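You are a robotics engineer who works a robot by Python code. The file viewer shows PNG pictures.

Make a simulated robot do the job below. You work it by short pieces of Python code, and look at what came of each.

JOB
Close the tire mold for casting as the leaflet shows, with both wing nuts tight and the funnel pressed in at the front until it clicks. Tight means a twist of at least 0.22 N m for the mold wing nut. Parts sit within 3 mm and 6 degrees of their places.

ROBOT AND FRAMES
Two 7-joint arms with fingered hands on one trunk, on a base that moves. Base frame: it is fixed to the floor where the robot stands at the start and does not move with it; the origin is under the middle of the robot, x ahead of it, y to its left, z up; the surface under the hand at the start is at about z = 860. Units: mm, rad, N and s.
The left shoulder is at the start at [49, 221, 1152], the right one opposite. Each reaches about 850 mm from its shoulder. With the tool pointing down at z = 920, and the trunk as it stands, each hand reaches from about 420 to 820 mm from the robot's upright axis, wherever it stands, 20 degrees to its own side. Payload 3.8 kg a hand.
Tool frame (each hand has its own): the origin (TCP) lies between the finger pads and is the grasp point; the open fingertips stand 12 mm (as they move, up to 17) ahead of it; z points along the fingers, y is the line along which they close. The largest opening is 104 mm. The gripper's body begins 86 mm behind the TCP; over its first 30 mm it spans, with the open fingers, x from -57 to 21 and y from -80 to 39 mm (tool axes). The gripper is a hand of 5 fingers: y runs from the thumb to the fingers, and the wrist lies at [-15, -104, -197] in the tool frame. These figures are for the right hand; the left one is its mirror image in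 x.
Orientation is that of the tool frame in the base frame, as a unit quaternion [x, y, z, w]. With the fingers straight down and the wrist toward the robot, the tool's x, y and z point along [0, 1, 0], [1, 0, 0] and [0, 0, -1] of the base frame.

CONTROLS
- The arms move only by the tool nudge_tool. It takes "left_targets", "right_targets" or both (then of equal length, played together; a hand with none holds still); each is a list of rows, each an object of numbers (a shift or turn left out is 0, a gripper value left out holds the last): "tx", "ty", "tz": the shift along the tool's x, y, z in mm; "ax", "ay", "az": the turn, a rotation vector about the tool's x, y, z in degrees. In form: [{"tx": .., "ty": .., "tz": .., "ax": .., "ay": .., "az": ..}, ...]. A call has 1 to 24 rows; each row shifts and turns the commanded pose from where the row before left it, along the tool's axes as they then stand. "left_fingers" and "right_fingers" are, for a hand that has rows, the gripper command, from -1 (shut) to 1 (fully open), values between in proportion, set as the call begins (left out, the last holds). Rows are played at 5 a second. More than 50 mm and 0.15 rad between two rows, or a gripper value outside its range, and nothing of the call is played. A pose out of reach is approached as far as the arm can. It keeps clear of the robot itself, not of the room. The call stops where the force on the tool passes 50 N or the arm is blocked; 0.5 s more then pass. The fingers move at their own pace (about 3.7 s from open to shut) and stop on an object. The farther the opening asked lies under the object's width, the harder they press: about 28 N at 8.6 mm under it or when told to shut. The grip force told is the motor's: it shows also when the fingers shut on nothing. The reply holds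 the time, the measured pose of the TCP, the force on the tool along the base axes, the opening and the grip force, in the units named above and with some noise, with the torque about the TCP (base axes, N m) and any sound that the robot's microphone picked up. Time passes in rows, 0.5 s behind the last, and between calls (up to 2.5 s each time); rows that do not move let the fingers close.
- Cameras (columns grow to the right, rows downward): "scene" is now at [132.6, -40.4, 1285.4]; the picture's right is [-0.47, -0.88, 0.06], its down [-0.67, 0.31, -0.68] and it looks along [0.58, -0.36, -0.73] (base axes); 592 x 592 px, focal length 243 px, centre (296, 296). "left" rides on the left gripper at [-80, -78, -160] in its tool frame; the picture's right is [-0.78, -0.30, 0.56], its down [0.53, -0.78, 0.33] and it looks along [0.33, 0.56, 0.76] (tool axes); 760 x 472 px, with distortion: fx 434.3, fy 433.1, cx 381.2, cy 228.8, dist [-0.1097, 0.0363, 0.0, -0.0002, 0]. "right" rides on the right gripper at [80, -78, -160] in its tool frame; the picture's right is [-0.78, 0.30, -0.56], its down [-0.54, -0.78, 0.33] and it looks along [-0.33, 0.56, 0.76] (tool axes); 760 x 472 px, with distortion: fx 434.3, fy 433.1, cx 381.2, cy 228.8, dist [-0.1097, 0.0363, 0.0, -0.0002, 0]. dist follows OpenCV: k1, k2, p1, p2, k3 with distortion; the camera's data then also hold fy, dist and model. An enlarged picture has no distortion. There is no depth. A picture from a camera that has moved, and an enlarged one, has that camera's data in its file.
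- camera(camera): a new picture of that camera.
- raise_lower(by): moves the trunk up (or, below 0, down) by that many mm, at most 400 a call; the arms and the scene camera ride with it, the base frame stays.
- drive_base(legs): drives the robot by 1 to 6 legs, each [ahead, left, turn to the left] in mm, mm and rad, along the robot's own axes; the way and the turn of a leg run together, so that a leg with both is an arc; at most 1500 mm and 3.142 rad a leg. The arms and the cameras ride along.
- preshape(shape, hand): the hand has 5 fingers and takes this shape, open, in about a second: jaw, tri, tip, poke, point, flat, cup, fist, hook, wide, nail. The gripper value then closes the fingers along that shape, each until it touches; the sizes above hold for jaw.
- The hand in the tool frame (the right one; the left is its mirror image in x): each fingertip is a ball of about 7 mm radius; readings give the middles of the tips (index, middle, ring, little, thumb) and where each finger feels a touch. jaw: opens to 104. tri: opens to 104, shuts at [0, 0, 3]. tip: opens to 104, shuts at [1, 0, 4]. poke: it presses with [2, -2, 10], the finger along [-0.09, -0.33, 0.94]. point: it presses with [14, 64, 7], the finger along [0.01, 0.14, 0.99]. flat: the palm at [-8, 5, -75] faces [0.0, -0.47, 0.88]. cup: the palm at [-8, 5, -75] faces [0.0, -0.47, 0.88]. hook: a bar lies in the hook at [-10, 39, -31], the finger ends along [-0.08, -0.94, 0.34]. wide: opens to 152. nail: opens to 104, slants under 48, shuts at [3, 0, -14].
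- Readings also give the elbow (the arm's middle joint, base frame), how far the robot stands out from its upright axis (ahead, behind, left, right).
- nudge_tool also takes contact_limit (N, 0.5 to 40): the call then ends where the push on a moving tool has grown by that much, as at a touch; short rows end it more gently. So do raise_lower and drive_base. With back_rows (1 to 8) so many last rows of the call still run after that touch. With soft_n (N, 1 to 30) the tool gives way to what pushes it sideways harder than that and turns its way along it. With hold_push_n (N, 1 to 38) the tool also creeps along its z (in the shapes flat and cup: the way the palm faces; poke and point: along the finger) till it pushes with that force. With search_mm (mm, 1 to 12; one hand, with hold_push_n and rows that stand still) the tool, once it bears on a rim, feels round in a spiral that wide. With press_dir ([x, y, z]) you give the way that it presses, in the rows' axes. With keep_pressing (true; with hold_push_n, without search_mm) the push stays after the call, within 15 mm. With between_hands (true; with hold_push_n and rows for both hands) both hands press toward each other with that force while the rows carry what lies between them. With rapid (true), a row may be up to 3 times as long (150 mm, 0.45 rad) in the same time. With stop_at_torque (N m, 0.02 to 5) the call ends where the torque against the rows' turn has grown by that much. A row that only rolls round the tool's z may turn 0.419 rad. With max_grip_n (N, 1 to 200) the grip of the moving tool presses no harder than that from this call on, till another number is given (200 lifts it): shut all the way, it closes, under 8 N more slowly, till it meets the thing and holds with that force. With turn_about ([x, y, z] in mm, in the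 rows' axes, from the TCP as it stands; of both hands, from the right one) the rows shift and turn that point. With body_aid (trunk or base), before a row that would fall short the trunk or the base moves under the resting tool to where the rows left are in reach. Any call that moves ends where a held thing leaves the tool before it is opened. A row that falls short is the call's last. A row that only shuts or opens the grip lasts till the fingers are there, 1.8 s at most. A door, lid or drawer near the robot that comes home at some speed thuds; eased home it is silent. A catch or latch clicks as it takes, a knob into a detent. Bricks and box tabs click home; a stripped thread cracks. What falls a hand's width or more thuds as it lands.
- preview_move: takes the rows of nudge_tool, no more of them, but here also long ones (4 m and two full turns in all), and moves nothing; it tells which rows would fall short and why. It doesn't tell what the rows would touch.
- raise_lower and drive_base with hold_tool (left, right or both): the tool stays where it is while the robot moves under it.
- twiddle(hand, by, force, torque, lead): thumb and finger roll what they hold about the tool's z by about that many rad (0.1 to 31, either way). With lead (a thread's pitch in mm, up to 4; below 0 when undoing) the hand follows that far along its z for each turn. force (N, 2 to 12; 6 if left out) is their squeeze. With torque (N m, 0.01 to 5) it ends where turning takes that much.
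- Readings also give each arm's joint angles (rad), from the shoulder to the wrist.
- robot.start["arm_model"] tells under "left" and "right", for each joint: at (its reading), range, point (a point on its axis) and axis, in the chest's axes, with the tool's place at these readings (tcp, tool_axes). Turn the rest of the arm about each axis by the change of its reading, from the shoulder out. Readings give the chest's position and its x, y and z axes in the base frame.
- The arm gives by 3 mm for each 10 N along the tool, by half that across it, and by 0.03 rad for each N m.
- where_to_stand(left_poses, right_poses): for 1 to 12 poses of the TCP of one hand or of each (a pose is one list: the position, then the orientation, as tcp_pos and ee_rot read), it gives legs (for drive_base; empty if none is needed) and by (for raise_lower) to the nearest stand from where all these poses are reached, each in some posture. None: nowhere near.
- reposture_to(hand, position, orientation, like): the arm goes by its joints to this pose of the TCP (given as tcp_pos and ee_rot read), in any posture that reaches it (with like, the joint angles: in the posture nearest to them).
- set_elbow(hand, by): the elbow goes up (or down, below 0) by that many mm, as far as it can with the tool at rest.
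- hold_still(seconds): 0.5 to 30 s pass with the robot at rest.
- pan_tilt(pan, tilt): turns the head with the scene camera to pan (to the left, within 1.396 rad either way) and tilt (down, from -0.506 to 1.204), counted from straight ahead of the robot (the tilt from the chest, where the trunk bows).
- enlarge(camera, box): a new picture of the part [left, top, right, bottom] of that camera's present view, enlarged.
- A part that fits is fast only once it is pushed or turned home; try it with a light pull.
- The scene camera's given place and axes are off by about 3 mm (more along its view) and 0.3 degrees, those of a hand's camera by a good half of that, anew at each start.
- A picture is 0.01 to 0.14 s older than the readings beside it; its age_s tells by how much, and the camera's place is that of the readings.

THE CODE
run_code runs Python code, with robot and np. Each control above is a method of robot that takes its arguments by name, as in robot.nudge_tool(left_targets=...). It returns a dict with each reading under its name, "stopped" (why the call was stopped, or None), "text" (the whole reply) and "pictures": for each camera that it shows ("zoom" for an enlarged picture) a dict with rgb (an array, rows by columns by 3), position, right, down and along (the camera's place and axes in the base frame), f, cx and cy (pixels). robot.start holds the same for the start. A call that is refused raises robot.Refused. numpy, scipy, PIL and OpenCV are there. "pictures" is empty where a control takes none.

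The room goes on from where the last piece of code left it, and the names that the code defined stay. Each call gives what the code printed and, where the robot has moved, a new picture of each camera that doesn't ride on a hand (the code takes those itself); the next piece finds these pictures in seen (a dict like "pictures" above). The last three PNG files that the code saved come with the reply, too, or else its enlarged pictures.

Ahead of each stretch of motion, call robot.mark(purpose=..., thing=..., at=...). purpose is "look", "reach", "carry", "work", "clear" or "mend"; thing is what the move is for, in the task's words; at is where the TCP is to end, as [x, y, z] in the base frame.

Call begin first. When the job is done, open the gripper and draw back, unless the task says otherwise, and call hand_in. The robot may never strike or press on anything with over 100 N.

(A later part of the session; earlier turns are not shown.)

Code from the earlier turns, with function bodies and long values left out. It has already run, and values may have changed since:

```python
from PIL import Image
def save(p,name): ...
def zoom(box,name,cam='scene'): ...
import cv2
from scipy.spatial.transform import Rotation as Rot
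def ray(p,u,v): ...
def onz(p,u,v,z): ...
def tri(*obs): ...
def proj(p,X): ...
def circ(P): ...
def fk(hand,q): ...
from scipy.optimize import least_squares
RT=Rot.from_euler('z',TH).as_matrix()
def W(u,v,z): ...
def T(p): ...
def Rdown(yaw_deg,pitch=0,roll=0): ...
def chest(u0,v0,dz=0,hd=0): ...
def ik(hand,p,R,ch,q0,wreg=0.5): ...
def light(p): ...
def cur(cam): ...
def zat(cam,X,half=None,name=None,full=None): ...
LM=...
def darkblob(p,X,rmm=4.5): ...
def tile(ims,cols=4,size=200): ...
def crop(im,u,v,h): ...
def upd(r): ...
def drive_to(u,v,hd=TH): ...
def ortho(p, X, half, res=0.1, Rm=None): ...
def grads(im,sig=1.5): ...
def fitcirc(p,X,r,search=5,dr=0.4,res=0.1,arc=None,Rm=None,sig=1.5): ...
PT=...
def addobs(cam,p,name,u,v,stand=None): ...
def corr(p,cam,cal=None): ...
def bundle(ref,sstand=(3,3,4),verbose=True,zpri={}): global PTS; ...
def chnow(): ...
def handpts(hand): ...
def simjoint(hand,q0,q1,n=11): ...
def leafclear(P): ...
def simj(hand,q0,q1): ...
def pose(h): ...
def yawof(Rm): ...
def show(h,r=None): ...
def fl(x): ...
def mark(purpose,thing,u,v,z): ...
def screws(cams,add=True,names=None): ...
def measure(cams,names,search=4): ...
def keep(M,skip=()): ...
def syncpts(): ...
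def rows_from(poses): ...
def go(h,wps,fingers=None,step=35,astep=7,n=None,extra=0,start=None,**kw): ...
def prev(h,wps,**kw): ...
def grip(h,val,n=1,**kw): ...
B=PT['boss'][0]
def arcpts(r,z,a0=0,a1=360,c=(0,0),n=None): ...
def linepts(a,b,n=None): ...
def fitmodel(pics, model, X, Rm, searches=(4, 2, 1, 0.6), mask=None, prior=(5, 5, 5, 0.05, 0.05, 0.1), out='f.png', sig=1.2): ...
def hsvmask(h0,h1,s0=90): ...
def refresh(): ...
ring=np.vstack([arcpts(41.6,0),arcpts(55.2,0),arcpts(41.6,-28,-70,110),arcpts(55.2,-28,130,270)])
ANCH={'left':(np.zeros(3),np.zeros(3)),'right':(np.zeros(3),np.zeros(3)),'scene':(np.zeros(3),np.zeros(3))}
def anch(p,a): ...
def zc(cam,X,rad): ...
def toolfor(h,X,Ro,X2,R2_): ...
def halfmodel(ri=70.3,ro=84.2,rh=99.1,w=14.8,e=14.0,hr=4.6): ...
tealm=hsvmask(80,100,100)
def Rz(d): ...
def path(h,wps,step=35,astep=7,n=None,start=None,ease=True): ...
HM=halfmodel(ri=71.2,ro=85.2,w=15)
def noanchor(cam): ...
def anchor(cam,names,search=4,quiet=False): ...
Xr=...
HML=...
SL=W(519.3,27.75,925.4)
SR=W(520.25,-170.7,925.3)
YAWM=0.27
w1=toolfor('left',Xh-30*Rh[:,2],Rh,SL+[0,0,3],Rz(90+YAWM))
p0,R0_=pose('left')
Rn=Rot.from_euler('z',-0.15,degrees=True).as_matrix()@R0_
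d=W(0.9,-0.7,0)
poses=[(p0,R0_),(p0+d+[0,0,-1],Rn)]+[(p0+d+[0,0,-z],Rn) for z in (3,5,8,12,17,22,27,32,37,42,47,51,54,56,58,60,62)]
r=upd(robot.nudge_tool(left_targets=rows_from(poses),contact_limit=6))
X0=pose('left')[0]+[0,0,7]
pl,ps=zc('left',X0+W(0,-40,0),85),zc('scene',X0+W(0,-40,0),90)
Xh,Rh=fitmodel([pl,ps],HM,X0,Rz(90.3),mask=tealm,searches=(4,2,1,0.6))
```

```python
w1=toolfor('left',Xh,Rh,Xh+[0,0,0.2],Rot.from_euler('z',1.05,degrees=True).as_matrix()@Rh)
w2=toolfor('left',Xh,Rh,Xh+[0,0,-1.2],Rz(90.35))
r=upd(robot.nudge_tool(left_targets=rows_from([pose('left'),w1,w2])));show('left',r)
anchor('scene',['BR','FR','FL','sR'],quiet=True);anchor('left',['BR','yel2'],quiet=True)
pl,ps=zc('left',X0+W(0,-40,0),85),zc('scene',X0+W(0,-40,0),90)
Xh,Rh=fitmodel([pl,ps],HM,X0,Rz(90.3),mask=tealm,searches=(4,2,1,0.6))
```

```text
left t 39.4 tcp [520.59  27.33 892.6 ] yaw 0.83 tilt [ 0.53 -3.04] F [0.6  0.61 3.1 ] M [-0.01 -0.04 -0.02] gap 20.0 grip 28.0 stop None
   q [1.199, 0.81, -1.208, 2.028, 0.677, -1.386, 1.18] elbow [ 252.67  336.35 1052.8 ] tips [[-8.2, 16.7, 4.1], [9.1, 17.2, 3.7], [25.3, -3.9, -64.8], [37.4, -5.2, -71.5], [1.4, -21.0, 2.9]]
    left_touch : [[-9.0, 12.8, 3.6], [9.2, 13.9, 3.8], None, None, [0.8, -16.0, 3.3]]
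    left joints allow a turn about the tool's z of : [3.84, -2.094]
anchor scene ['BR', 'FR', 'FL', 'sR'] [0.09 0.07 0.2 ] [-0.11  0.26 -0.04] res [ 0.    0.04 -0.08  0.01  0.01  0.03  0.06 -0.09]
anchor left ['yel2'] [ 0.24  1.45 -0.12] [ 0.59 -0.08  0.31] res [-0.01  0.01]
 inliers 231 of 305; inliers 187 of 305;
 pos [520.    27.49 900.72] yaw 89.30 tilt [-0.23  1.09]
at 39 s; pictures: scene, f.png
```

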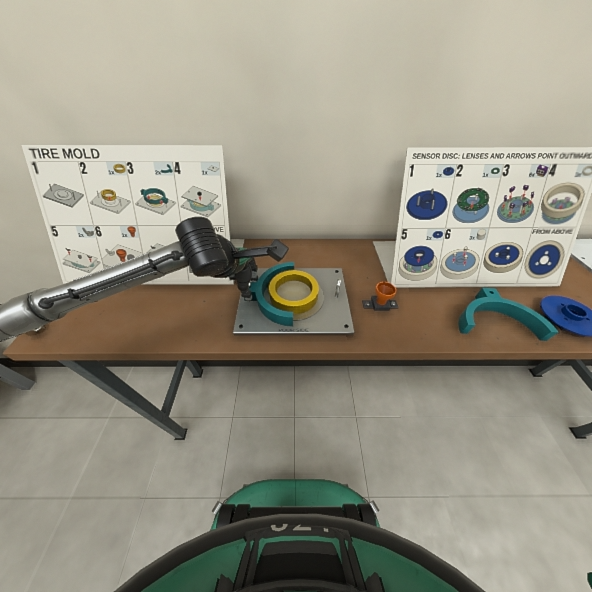

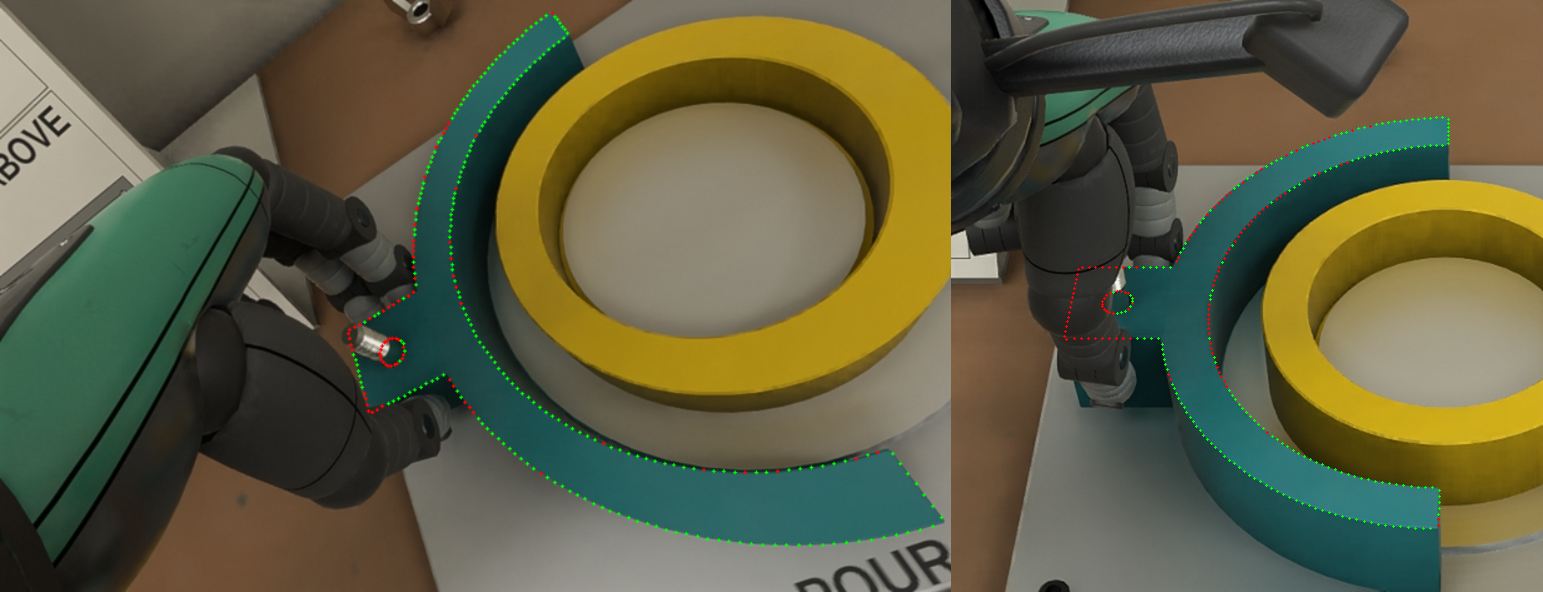

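```python
w1=toolfor('left',Xh,Rh,Xh,Rot.from_euler('z',1.0,degrees=True).as_matrix()@Rh)
w2=toolfor('left',Xh,Rh,Xh,Rot.from_euler('z',2.0,degrees=True).as_matrix()@Rh)
r=upd(robot.nudge_tool(left_targets=rows_from([pose('left'),w1,w2])));show('left',r)
anchor('scene',['BR','FR','FL','sR'],quiet=True);anchor('left',['BR','yel2'],quiet=True)
pl,ps=zc('left',X0+W(0,-40,0),85),zc('scene',X0+W(0,-40,0),90)
Xh,Rh=fitmodel([pl,ps],HM,X0,Rz(90.3),mask=tealm,searches=(4,2,1,0.6))
```

```text
left t 40.0 tcp [520.58  27.1  892.4 ] yaw 2.49 tilt [ 0.89 -2.95] F [-0.85 -0.06  3.4 ] M [ 0.03 -0.03 -0.08] gap 20.2 grip 27.6 stop None
   q [1.197, 0.801, -1.21, 2.028, 0.661, -1.407, 1.21] elbow [ 253.08  336.65 1050.3 ] tips [[-8.2, 16.7, 4.1], [9.1, 17.2, 3.7], [25.3, -3.9, -64.8], [37.4, -5.2, -71.5], [1.4, -21.0, 2.9]]
    left_touch : [[-9.3, 13.5, 3.7], [9.3, 13.9, 4.1], None, None, [0.4, -17.3, 3.0]]
    left joints allow a turn about the tool's z of : [3.84, -1.92]
anchor scene ['BR', 'FR', 'FL', 'sR'] [0.07 0.24 0.17] [-0.29  0.3  -0.05] res [ 0.02  0.04 -0.08 -0.    0.01  0.04  0.05 -0.08]
anchor left ['yel2'] [-0.43  0.19 -0.24] [0.1  0.23 0.01] res [0.   0.01]
 inliers 227 of 305; inliers 246 of 305;
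 pos [519.43  27.24 901.41] yaw 90.21 tilt [0.11 0.11]
at 40 s; pictures: scene, f.png
```

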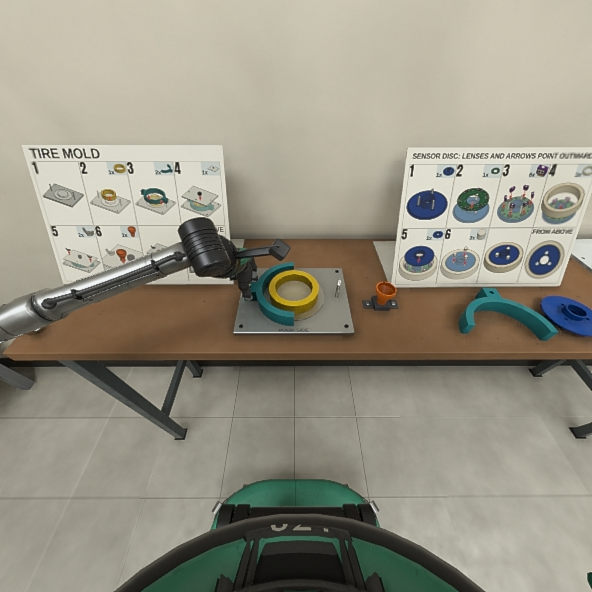

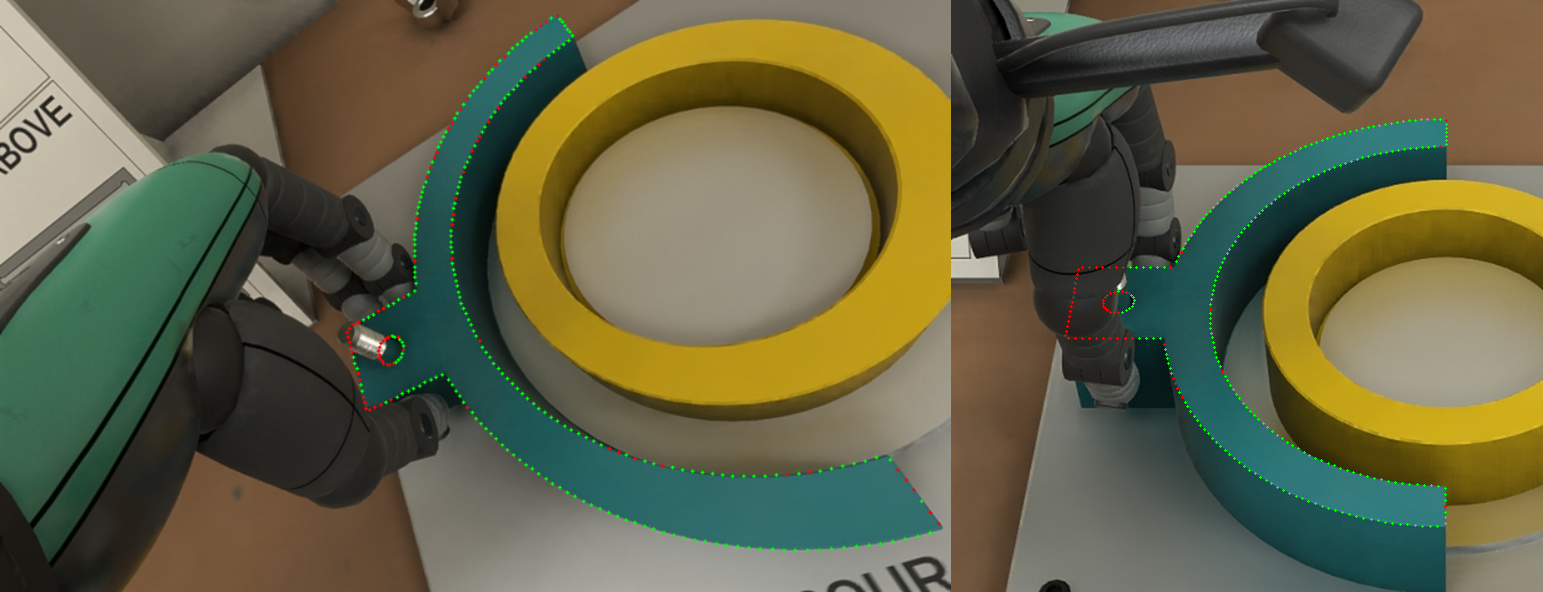

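```python
p0,R0_=pose('left')
r=upd(robot.nudge_tool(left_targets=rows_from([(p0,R0_),(p0+W(0,1.3,0.3),Rot.from_euler('z',-0.8,degrees=True).as_matrix()@R0_)])));show('left',r)
mark('clear','left half ring',520,28,960)
r=grip('left',-0.05)
noanchor('right')
XhR,RhR=fitmodel([zc('right',W(480,-515,889),100)],HM,PT['holeR'][0],Rz(-7),mask=tealm,prior=(5,5,0.01,1e-4,1e-4,0.1),searches=(7,4,2,1,0.6))
Xh3,Rh3=fitmodel([zc('scene',W(480,-515,890),120)],HM,PT['holeR'][0],Rz(-7),mask=tealm,prior=(5,5,0.01,1e-4,1e-4,0.1),out='h.png',searches=(7,4,2,1,0.6))
yR=np.degrees(np.arctan2(*(RT.T@RhR)[[1,0],0]))
RgR=Rdown(yR+90)
wR=[(W(450,-545,1060),Rdown(50)),(np.array([XhR[0],XhR[1],950])+W(-8,0,0),RgR)]
prev('right',wR)
prev('left',[(pose('left')[0]+[0,0,55],Rdown(0)),(W(470,200,985),Rdown(-10)),(W(432,400,985),Rdown(-25))])
```

```text
left t 40.5 tcp [520.37  27.56 892.4 ] yaw 1.81 tilt [ 0.4  -3.07] F [-1.03  0.07  3.2 ] M [-0.02  0.   -0.02] gap 19.9 grip 28.1 stop None
   q [1.197, 0.805, -1.206, 2.028, 0.674, -1.4, 1.196] elbow [ 249.33  332.15 1052.9 ] tips [[-8.2, 16.7, 4.1], [9.1, 17.2, 3.7], [25.3, -3.9, -64.8], [37.4, -5.2, -71.5], [0.7, -21.0, 3.5]]
    left_touch : [[-8.8, 12.8, 3.5], [8.5, 14.4, 3.9], None, None, [0.1, -16.9, 3.5]]
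    left joints allow a turn about the tool's z of : [3.84, -1.92]
left t 42.6 tcp [520.36  27.33 892.3 ] yaw 2.07 tilt [ 0.5  -3.13] F [-0.05 -0.13  1.2 ] M [ 0.    0.02 -0.01] gap 49.2 grip 0.0 stop None
   q [1.197, 0.803, -1.206, 2.028, 0.67, -1.403, 1.199] elbow [ 249.33  332.15 1052.9 ] tips [[-9.2, 31.5, 4.0], [9.0, 31.0, 3.8], [25.4, -7.5, -57.1], [36.5, -8.3, -63.6], [-0.6, -32.6, 3.1]]
    left_mean force : [0.0, 0.03, 0.09]
    right_mean force : [-0.17, -0.13, 0.24]
    left joints allow a turn about the tool's z of : [3.84, -1.92]
 inliers 285 of 305;
 pos [ 513.73 -518.55  889.19] yaw -6.33 tilt [-0.  0.]
 inliers 275 of 305;
 pos [ 514.68 -518.63  889.19] yaw -6.19 tilt [-0. -0.]
every row is in reach
right fingertips at the last pose, as now bent (base frame): [[266.0, -631.0, 947.0], [281.0, -639.0, 946.0], [295.0, -648.0, 950.0], [307.0, -657.0, 969.0], [210.0, -734.0, 948.0]]
every row is in reach
left fingertips at the last pose, as now bent (base frame): [[575.0, 152.0, 982.0], [588.0, 164.0, 982.0], [576.0, 203.0, 1043.0], [584.0, 212.0, 1049.0], [540.0, 207.0, 983.0]]
at 43 s; pictures: scene, f.png, h.png
```

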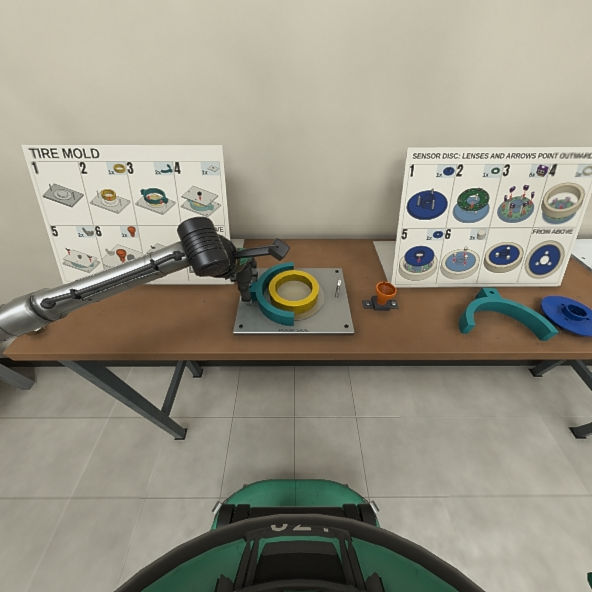

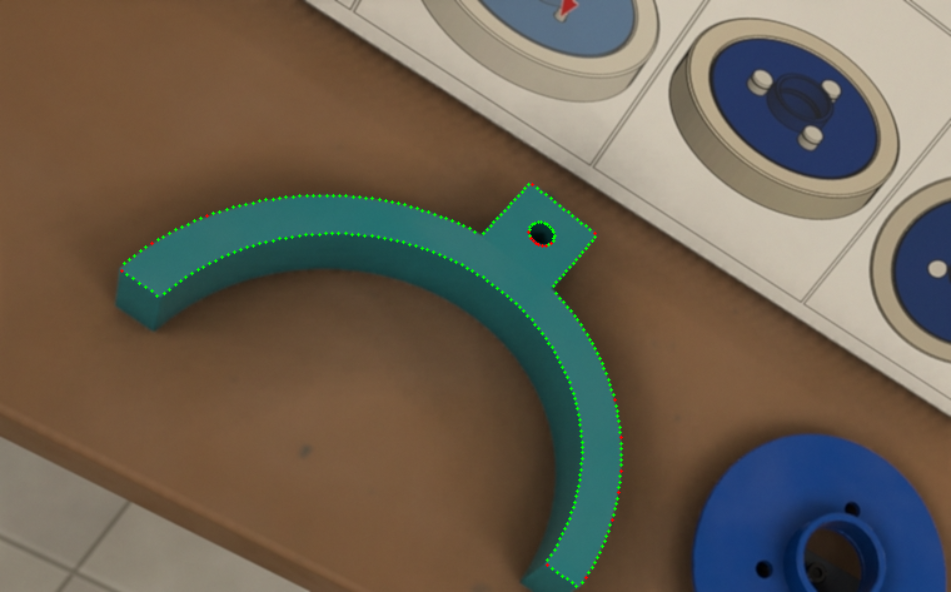

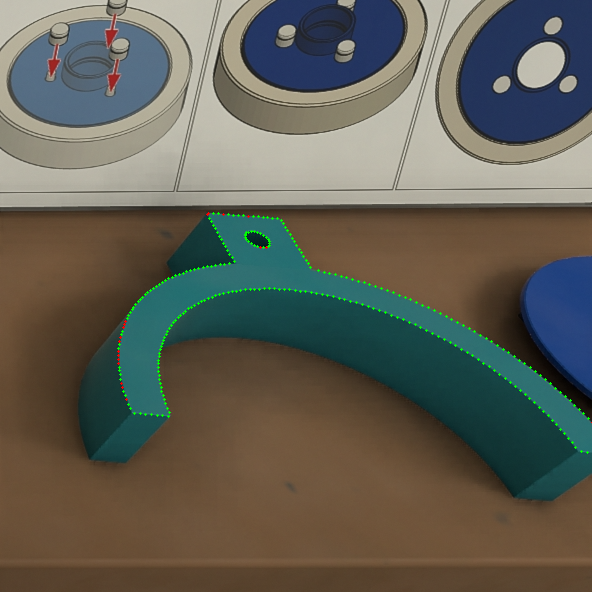

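```python
wL=[(pose('left')[0]+[0,0,55],Rdown(0)),(W(470,220,985),Rdown(-35)),(W(432,440,985),Rdown(-75))]
n=max(len(path('left',wL,step=40)),len(path('right',wR,step=40)))
rl,rr_=path('left',wL,step=40,n=n),path('right',wR,step=40,n=n)
print(n,robot.preview_move(left_targets=rl,right_targets=rr_)['text'])
mark('reach','right half ring (its lug)',514,-518.5,881)
r=upd(robot.nudge_tool(left_targets=rl,right_targets=rr_));show('left');show('right',r)
r=upd(robot.preshape(shape='tri',hand='right'));show('right')
save(cur('left'),'a.png')
XhR,RhR=fitmodel([zc('right',W(480,-515,889),100)],HM,XhR,RhR,mask=tealm,prior=(5,5,5,0.01,0.01,0.1))
anchor('scene',['BL','BR','FR','FL','sR','sL'],quiet=True)
XhL,RhL=fitmodel([zc('scene',W(520,-20,900),90)],HML,SL+[0,0,-25],Rz(90.3),mask=tealm,out='h.png')
```

```text
14 every row is in reach
left fingertips at the last pose, as now bent (base frame): [[564.0, 188.0, 982.0], [581.0, 186.0, 982.0], [604.0, 221.0, 1043.0], [616.0, 219.0, 1049.0], [584.0, 251.0, 983.0]]
right fingertips at the last pose, as now bent (base frame): [[265.0, -631.0, 947.0], [280.0, -639.0, 946.0], [295.0, -647.0, 950.0], [307.0, -657.0, 969.0], [210.0, -734.0, 948.0]]
left t 46.1 tcp [430.4  441.56 985.  ] yaw -74.97 tilt [0.32 0.12] F [-0.5  -0.34 -0.2 ] M [-0.01 -0.    0.01] gap 49.1 grip 0.0 stop None
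   q [1.187, 1.436, -0.873, 1.192, 2.093, -1.695, -1.501] elbow [ 114.97  427.33 1137.  ] tips [[-8.3, 32.4, 4.7], [9.0, 31.0, 3.8], [25.4, -6.9, -55.4], [37.3, -8.3, -62.4], [-0.6, -32.6, 3.1]]
right t 46.1 tcp [ 506.46 -517.24  950.6 ] yaw 83.69 tilt [-0.11 -0.02] F [-0.37 -0.39  0.  ] M [0.02 0.02 0.  ] gap 103.7 grip 0.2 stop None
   q [-0.864, 2.079, 0.607, 1.096, 2.683, -1.396, -1.763] elbow [ 197.01 -547.22 1216.9 ] tips [[5.9, 58.0, 2.6], [-11.0, 59.7, 4.3], [-27.7, 59.5, 0.1], [-43.2, 56.9, -18.7], [0.4, -58.9, 1.3]]
    left joints allow a turn about the tool's z of : [0.524, -2.967]
    right joints allow a turn about the tool's z of : [4.538, -1.396]
right t 47.0 tcp [ 506.5  -517.34  950.6 ] yaw 83.69 tilt [-0.11 -0.02] F [ 0.18  0.08 -0.1 ] M [0.01 0.02 0.  ] gap 102.1 grip 0.2 stop None
   q [-0.864, 2.077, 0.607, 1.098, 2.683, -1.395, -1.761] elbow [ 197.01 -547.22 1216.9 ] tips [[7.6, 57.6, 3.5], [-8.8, 59.0, 3.9], [-25.3, -8.3, -50.3], [-35.3, -10.1, -55.7], [0.4, -58.9, 1.3]]
 inliers 290 of 305;
 pos [ 514.67 -517.83  889.69] yaw -6.28 tilt [0.08 0.1 ]
anchor scene ['BL', 'BR', 'FR', 'FL', 'sR', 'sL'] [0.13 0.47 0.13] [-0.69  0.17 -0.31] res [ 0.06 -0.01 -0.03  0.03 -0.07 -0.   -0.02 -0.01  0.11 -0.08 -0.06  0.07]
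 inliers 310 of 431;
 pos [518.82  27.46 901.54] yaw 90.50 tilt [0.21 0.06]
at 47 s; pictures: scene, a.png, f.png, h.png
```

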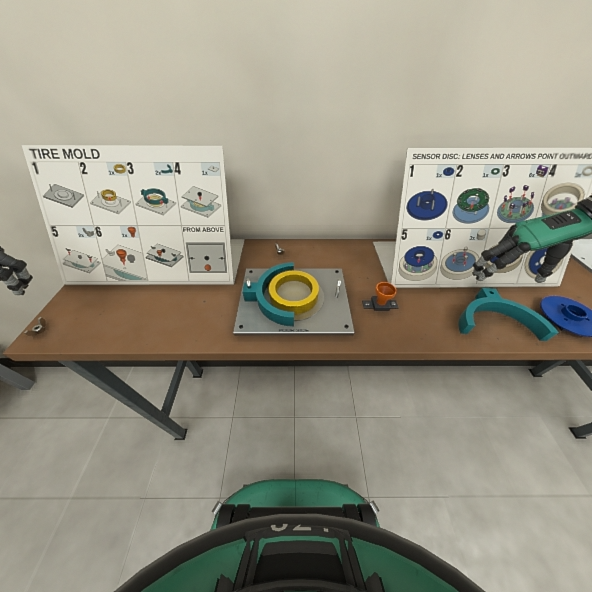

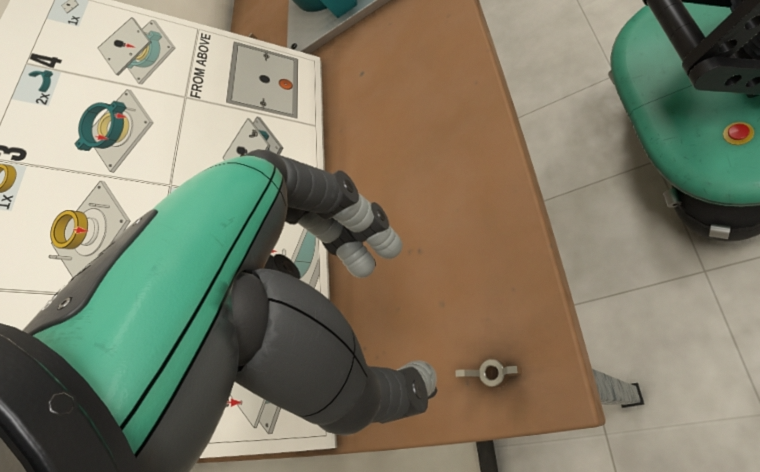

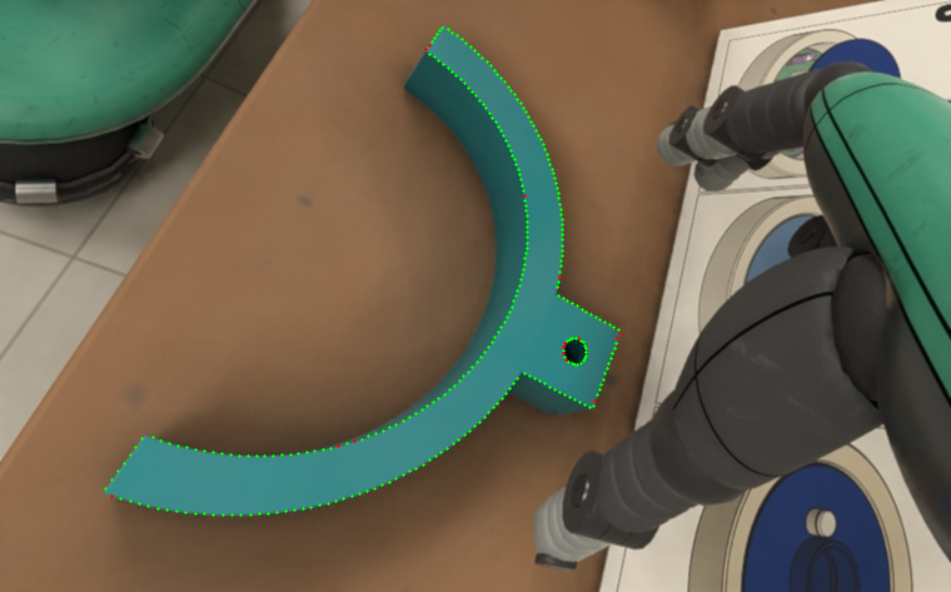

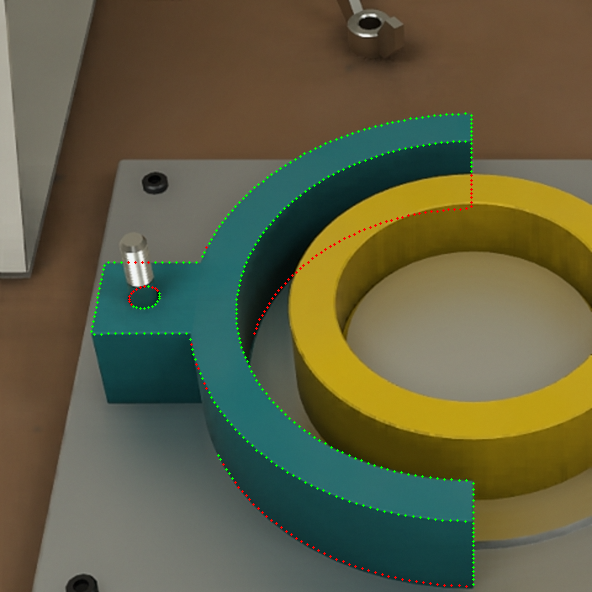

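```python
RgR=Rdown(90-6.28);gh=XhR+RgR@[-0.7,0,0];gh[2]=881
tg=np.array([SR[0],SR[1],960.])
RpR=Rot.from_rotvec(W(1,0,0)*np.radians(4.2)).as_matrix()@Rdown(0.27)
print('tilt',np.degrees(T(RpR[:,2])[:2]))
wc=[(gh+W(-5,3,50),Rdown(82)),(W(495,-340,985),Rdown(42)),(tg+W(-2,-15,14),Rot.from_euler('z',2,degrees=True).as_matrix()@RpR),(tg,RpR)]
rp=prev('right',[(gh,RgR)]+wc,step=45,astep=8)
r=go('right',[(gh+[0,0,30],RgR),(gh,RgR)],fingers=0.0,step=16)
save(cur('right'),'a.png')
r=grip('right',-1,max_grip_n=28)
save(cur('right'),'b.png')
```

```text
tilt [-0.   4.2]
every row is in reach
right fingertips at the last pose, as now bent (base frame): [[455.0, -391.0, 957.0], [449.0, -407.0, 955.0], [379.0, -397.0, 1009.0], [373.0, -407.0, 1013.0], [345.0, -350.0, 957.0]]
right t 48.7 tcp [ 516.2  -519.23  879.  ] yaw 83.69 tilt [-0.11 -0.02] F [-0.01 -0.45 -0.3 ] M [-0.05 -0.03  0.01] gap 51.8 grip 0.0 stop None
   q [-1.096, 2.135, 0.658, 0.991, 2.763, -1.316, -1.883] elbow [ 221.65 -539.97 1190.9 ] tips [[8.3, 32.6, 4.1], [-9.1, 34.4, 3.3], [-25.3, -7.3, -56.1], [-36.4, -7.7, -61.3], [0.3, -33.3, 2.3]]
    right joints allow a turn about the tool's z of : [1.571, -0.175]
right t 50.6 tcp [ 514.79 -519.99  878.8 ] yaw 83.69 tilt [-0.11 -0.02] F [ 0.08 -0.18 -0.6 ] M [ 0.04 -0.01 -0.01] gap 20.1 grip 27.6 stop None
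   q [-1.093, 2.131, 0.658, 0.997, 2.761, -1.314, -1.883] elbow [ 220.5  -541.06 1189.3 ] tips [[8.6, 17.4, 3.8], [-8.6, 16.9, 3.3], [-25.2, -7.1, -61.4], [-36.2, -8.4, -66.1], [-1.5, -22.3, 2.9]]
    left_mean force : [-0.05, 0.27, -0.14]
    right_mean force : [0.06, 0.2, 0.27]
    right_touch : [[10.2, 13.4, 3.4], [-9.1, 13.0, 3.3], None, None, [-1.3, -17.0, 3.6]]
    right joints allow a turn about the tool's z of : [1.571, -0.175]
at 51 s; pictures: scene, a.png, b.png
```

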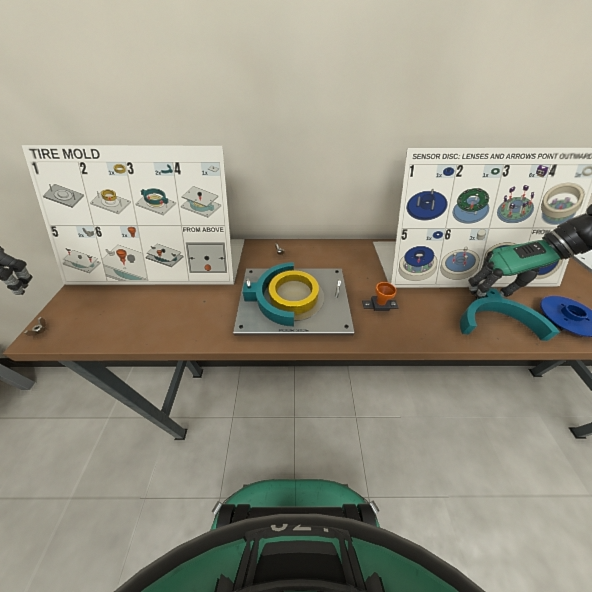

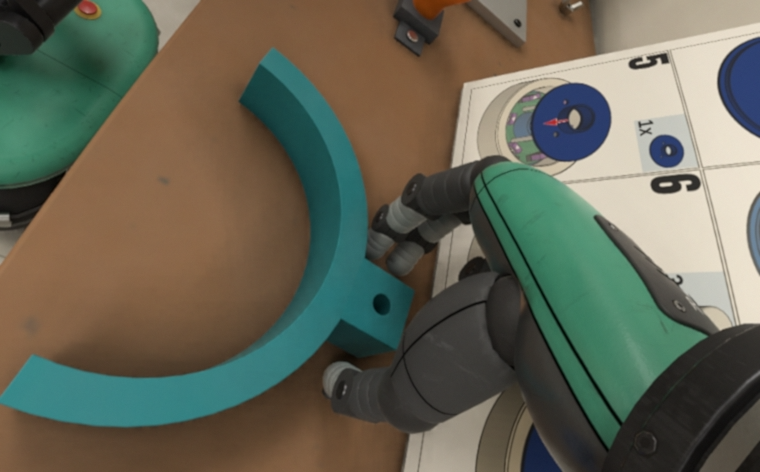

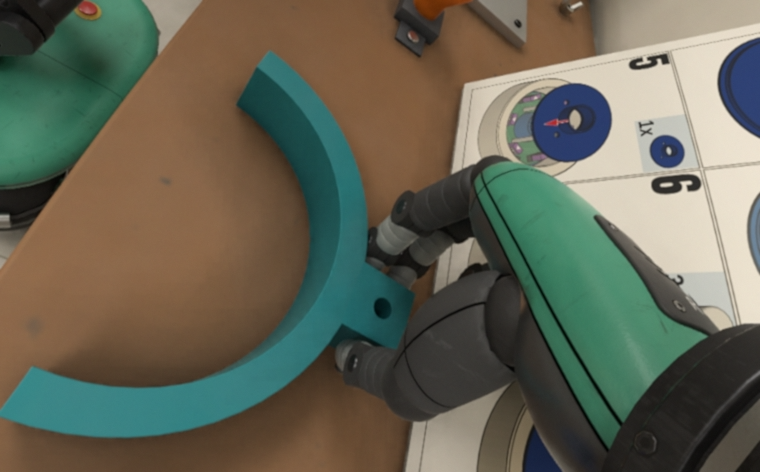

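```python
mark('carry','right half ring',T(SR)[0],T(SR)[1],891)
tg=np.array([SR[0],SR[1],955.])
wc=[(gh+W(-5,3,55),Rdown(82)),(W(495,-345,982),Rdown(42)),(tg+W(-2,-15,16),Rot.from_euler('z',2,degrees=True).as_matrix()@RpR),(tg,RpR)]
r=go('right',wc,step=30,astep=6.5)
save(cur('right'),'a.png')
HMR=np.vstack([HM,linepts((-98.7,71.2,0),(-98.7,71.2,-30)),linepts((-98.7,-85.2,0),(-98.7,-85.2,-30))])
def fitR(X0,s=(7,4,2,1,0.6)):
    anchor('scene',['BL','FR','FL','sL'],quiet=True);anchor('right',['BL','yel2'])
    pl,ps=zc('right',X0+W(0,40,0),85),zc('scene',X0+W(0,40,0),90)
    for pics in ([pl],[ps],[pl,ps]):
        Xh,Rh=fitmodel(pics,HMR,X0,Rz(-89.7),mask=tealm,searches=s);print('  mouth',T(Xh-30.5*Rh[:,2]),'stud',T(SR))
    return Xh,Rh
Xh,Rh=fitR(pose('right')[0]+[0,0,9])
```

```text
right t 54.5 tcp [ 519.77 -170.18  957.4 ] yaw 0.45 tilt [0.38 4.24] F [-0.26  0.32 -1.3 ] M [-0.04 -0.04 -0.01] gap 19.9 grip 28.0 stop None
   q [-0.703, 2.559, 0.761, 2.04, 1.23, -0.805, 1.597] elbow [ 256.37 -443.04 1307.2 ] tips [[9.9, 17.1, 3.8], [-8.6, 16.9, 3.3], [-25.2, -3.3, -66.4], [-36.5, -5.3, -71.2], [0.7, -21.8, 3.7]]
    right_touch : [[9.5, 12.5, 4.0], [-9.1, 12.7, 3.1], None, None, [0.3, -17.8, 3.4]]
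    right joints allow a turn about the tool's z of : [0.524, -0.524]
anchor scene ['BL', 'FR', 'FL', 'sL'] [ 0.17  0.61 -0.09] [-0.78  0.01 -0.29] res [ 0.06 -0.    0.01 -0.01 -0.01 -0.03 -0.06  0.04]
anchor right ['BL', 'yel2'] [ 0.81 -0.21 -0.96] [-0.99  0.54  0.74] res [-0.02  0.04  0.02 -0.04]
 inliers 282 of 335;
 pos [ 519.91 -166.9   965.48] yaw -88.99 tilt [-0.56 -1.04]
  mouth [ 520.2  -166.35  934.99] stud [ 520.25 -170.7   925.3 ]
 inliers 287 of 335;
 pos [ 518.87 -166.15  966.89] yaw -89.05 tilt [-0.33 -0.92]
  mouth [ 519.05 -165.66  936.39] stud [ 520.25 -170.7   925.3 ]
 inliers 228 of 335; inliers 261 of 335;
 pos [ 519.27 -166.39  966.49] yaw -89.21 tilt [-0.39 -0.79]
  mouth [ 519.48 -165.97  936.  ] stud [ 520.25 -170.7   925.3 ]
at 54 s; pictures: scene, a.png, s_right.png, f.png
```

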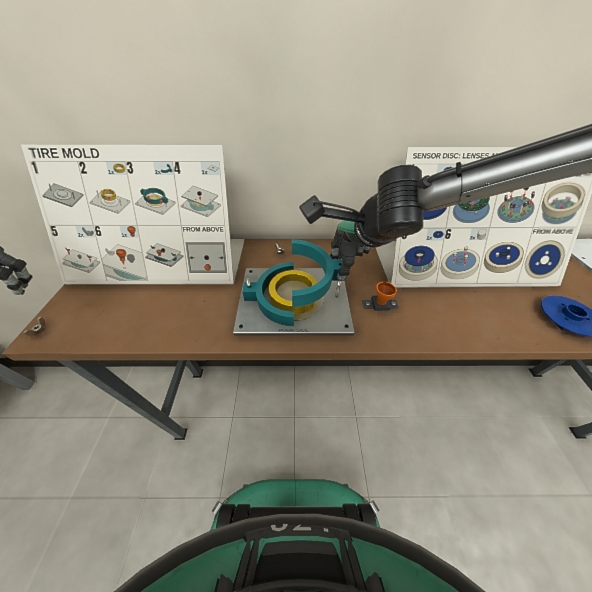

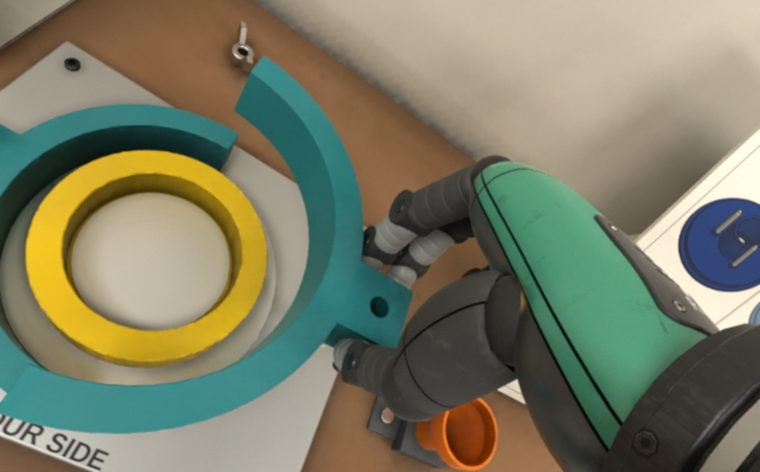

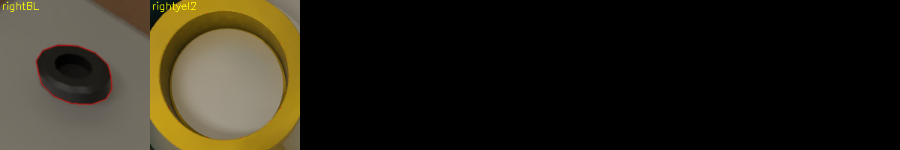

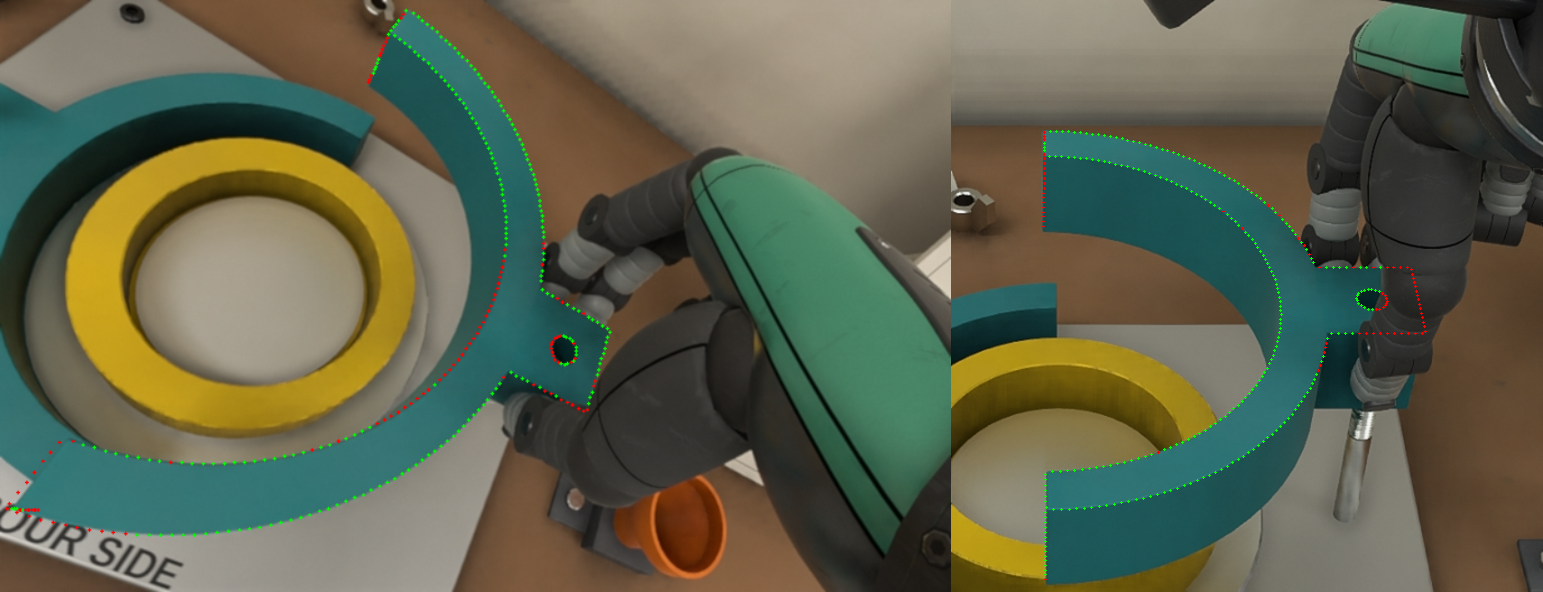

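```python
Xm=Xh-30.5*Rh[:,2]
w1=toolfor('right',Xm,Rh,SR+W(0,0.2,3),Rz(-90+0.35));w2=toolfor('right',Xm,Rh,SR+W(0,-0.3,-58),Rz(-90+0.35))
rp=prev('right',[w1,w2],step=5)
if 'every row' in rp['text']:
    r=go('right',[w1],step=4,astep=2)
    Xh,Rh=fitR(SR+[0,0,33.5],(4,2,1,0.6))
```

```text
every row is in reach
right fingertips at the last pose, as now bent (base frame): [[418.0, -375.0, 885.0], [410.0, -392.0, 884.0], [383.0, -402.0, 952.0], [377.0, -413.0, 957.0], [378.0, -368.0, 885.0]]
right t 55.8 tcp [ 521.01 -173.57  949.3 ] yaw -0.10 tilt [-0.19  3.52] F [-0.31  0.19 -1.  ] M [-0.05 -0.    0.01] gap 20.5 grip 28.0 stop None
   q [-0.812, 2.492, 0.857, 2.033, 1.182, -0.895, 1.557] elbow [ 264.49 -457.69 1279.8 ] tips [[9.1, 16.6, 3.7], [-8.6, 16.9, 3.3], [-25.2, -3.3, -66.4], [-36.5, -5.3, -71.2], [0.7, -21.8, 3.7]]
    right_touch : [[9.1, 13.8, 3.8], [-8.6, 13.1, 3.0], None, None, [0.1, -17.1, 3.1]]
    right joints allow a turn about the tool's z of : [0.524, -0.698]
anchor scene ['BL', 'FR', 'FL', 'sL'] [ 0.17  0.58 -0.08] [-0.84 -0.   -0.47] res [ 0.06 -0.01  0.01 -0.02 -0.02 -0.02 -0.06  0.04]
anchor right ['BL', 'yel2'] [0.1  0.56 0.21] [0.33 0.41 2.08] res [-0.04  0.02  0.04 -0.02]
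 inliers 283 of 335;
 pos [ 519.87 -171.63  958.34] yaw -91.01 tilt [-0.01  0.03]
  mouth [ 519.88 -171.65  927.84] stud [ 520.25 -170.7   925.3 ]
 inliers 290 of 335;
 pos [ 519.79 -170.98  958.84] yaw -90.99 tilt [0.1  0.07]
  mouth [ 519.74 -171.02  928.34] stud [ 520.25 -170.7   925.3 ]
 inliers 209 of 335; inliers 252 of 335;
 pos [ 519.51 -171.13  959.12] yaw -91.11 tilt [0.14 0.2 ]
  mouth [ 519.44 -171.24  928.62] stud [ 520.25 -170.7   925.3 ]
at 56 s; pictures: scene, s_right.png, f.png
```

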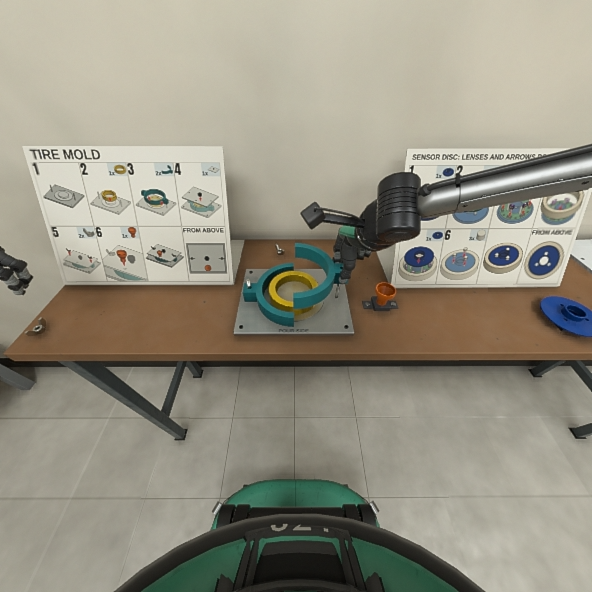

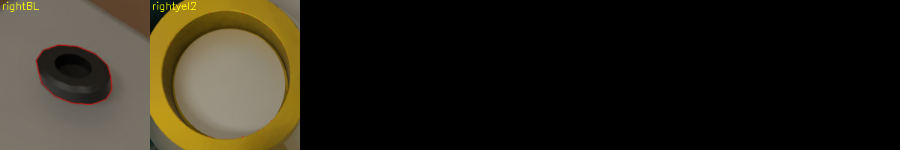

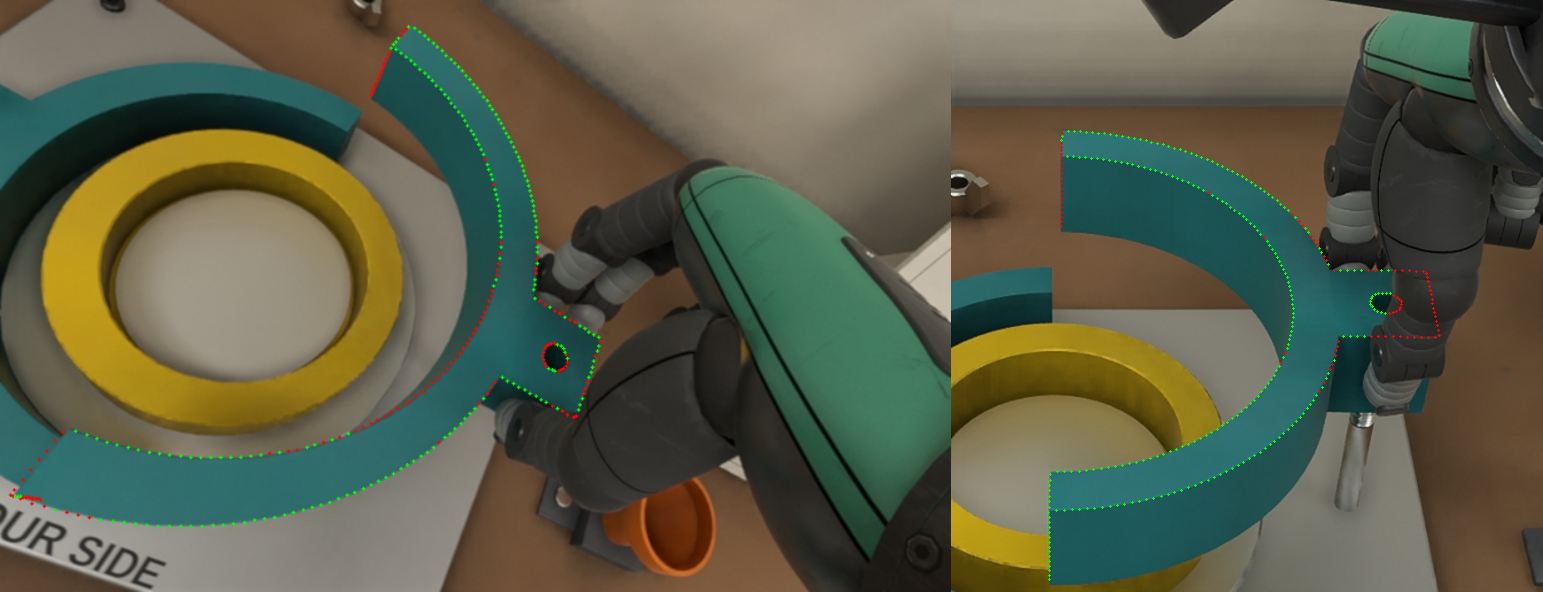

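```python
Xm=Xh-30.5*Rh[:,2];Rn=Rot.from_euler('z',1.2,degrees=True).as_matrix()@Rh
poses=[pose('right')]+[toolfor('right',Xm,Rh,Xm+W(0.6,0.2,-z),Rn) for z in (1,3,5,8,12,17,21,23)]
r=upd(robot.nudge_tool(right_targets=rows_from(poses),contact_limit=6));show('right',r)
Xh,Rh=fitR(SR+[0,0,pose('right')[0][2]+9.5-SR[2]],(4,2,1,0.6))
```

```text
right t 57.7 tcp [ 520.09 -173.01  926.7 ] yaw 0.98 tilt [-0.23  3.52] F [-0.46  1.   -1.2 ] M [-0.06  0.01  0.01] gap 20.2 grip 27.9 stop None
   q [-0.901, 2.47, 0.892, 2.03, 1.1, -0.908, 1.56] elbow [ 270.31 -463.58 1261.  ] tips [[9.1, 16.6, 3.7], [-8.6, 16.9, 3.3], [-25.2, -3.3, -66.4], [-36.5, -5.3, -71.2], [0.7, -21.8, 3.7]]
    right_touch : [[8.8, 13.0, 4.3], [-9.9, 13.0, 2.2], None, None, [0.3, -17.2, 2.8]]
    right joints allow a turn about the tool's z of : [0.524, -0.524]
anchor scene ['BL', 'FR', 'FL', 'sL'] [ 0.01  0.49 -0.04] [-0.63 -0.01 -0.37] res [ 0.05 -0.01  0.01 -0.    0.   -0.02 -0.07  0.03]
anchor right ['BL', 'yel2'] [1.07 0.04 0.14] [-0.23 -0.07  1.08] res [-0.02  0.02  0.03 -0.03]
 inliers 265 of 335;
 pos [ 519.75 -171.25  935.26] yaw -88.48 tilt [0.04 0.26]
  mouth [ 519.73 -171.39  904.76] stud [ 520.25 -170.7   925.3 ]
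 inliers 266 of 335;
 pos [ 519.23 -170.67  935.9 ] yaw -88.54 tilt [0.24 0.25]
  mouth [ 519.11 -170.8   905.4 ] stud [ 520.25 -170.7   925.3 ]
 inliers 224 of 335; inliers 238 of 335;
 pos [ 519.38 -170.93  935.8 ] yaw -88.63 tilt [0.26 0.35]
  mouth [ 519.24 -171.11  905.3 ] stud [ 520.25 -170.7   925.3 ]
at 58 s; pictures: scene, s_right.png, f.png
```

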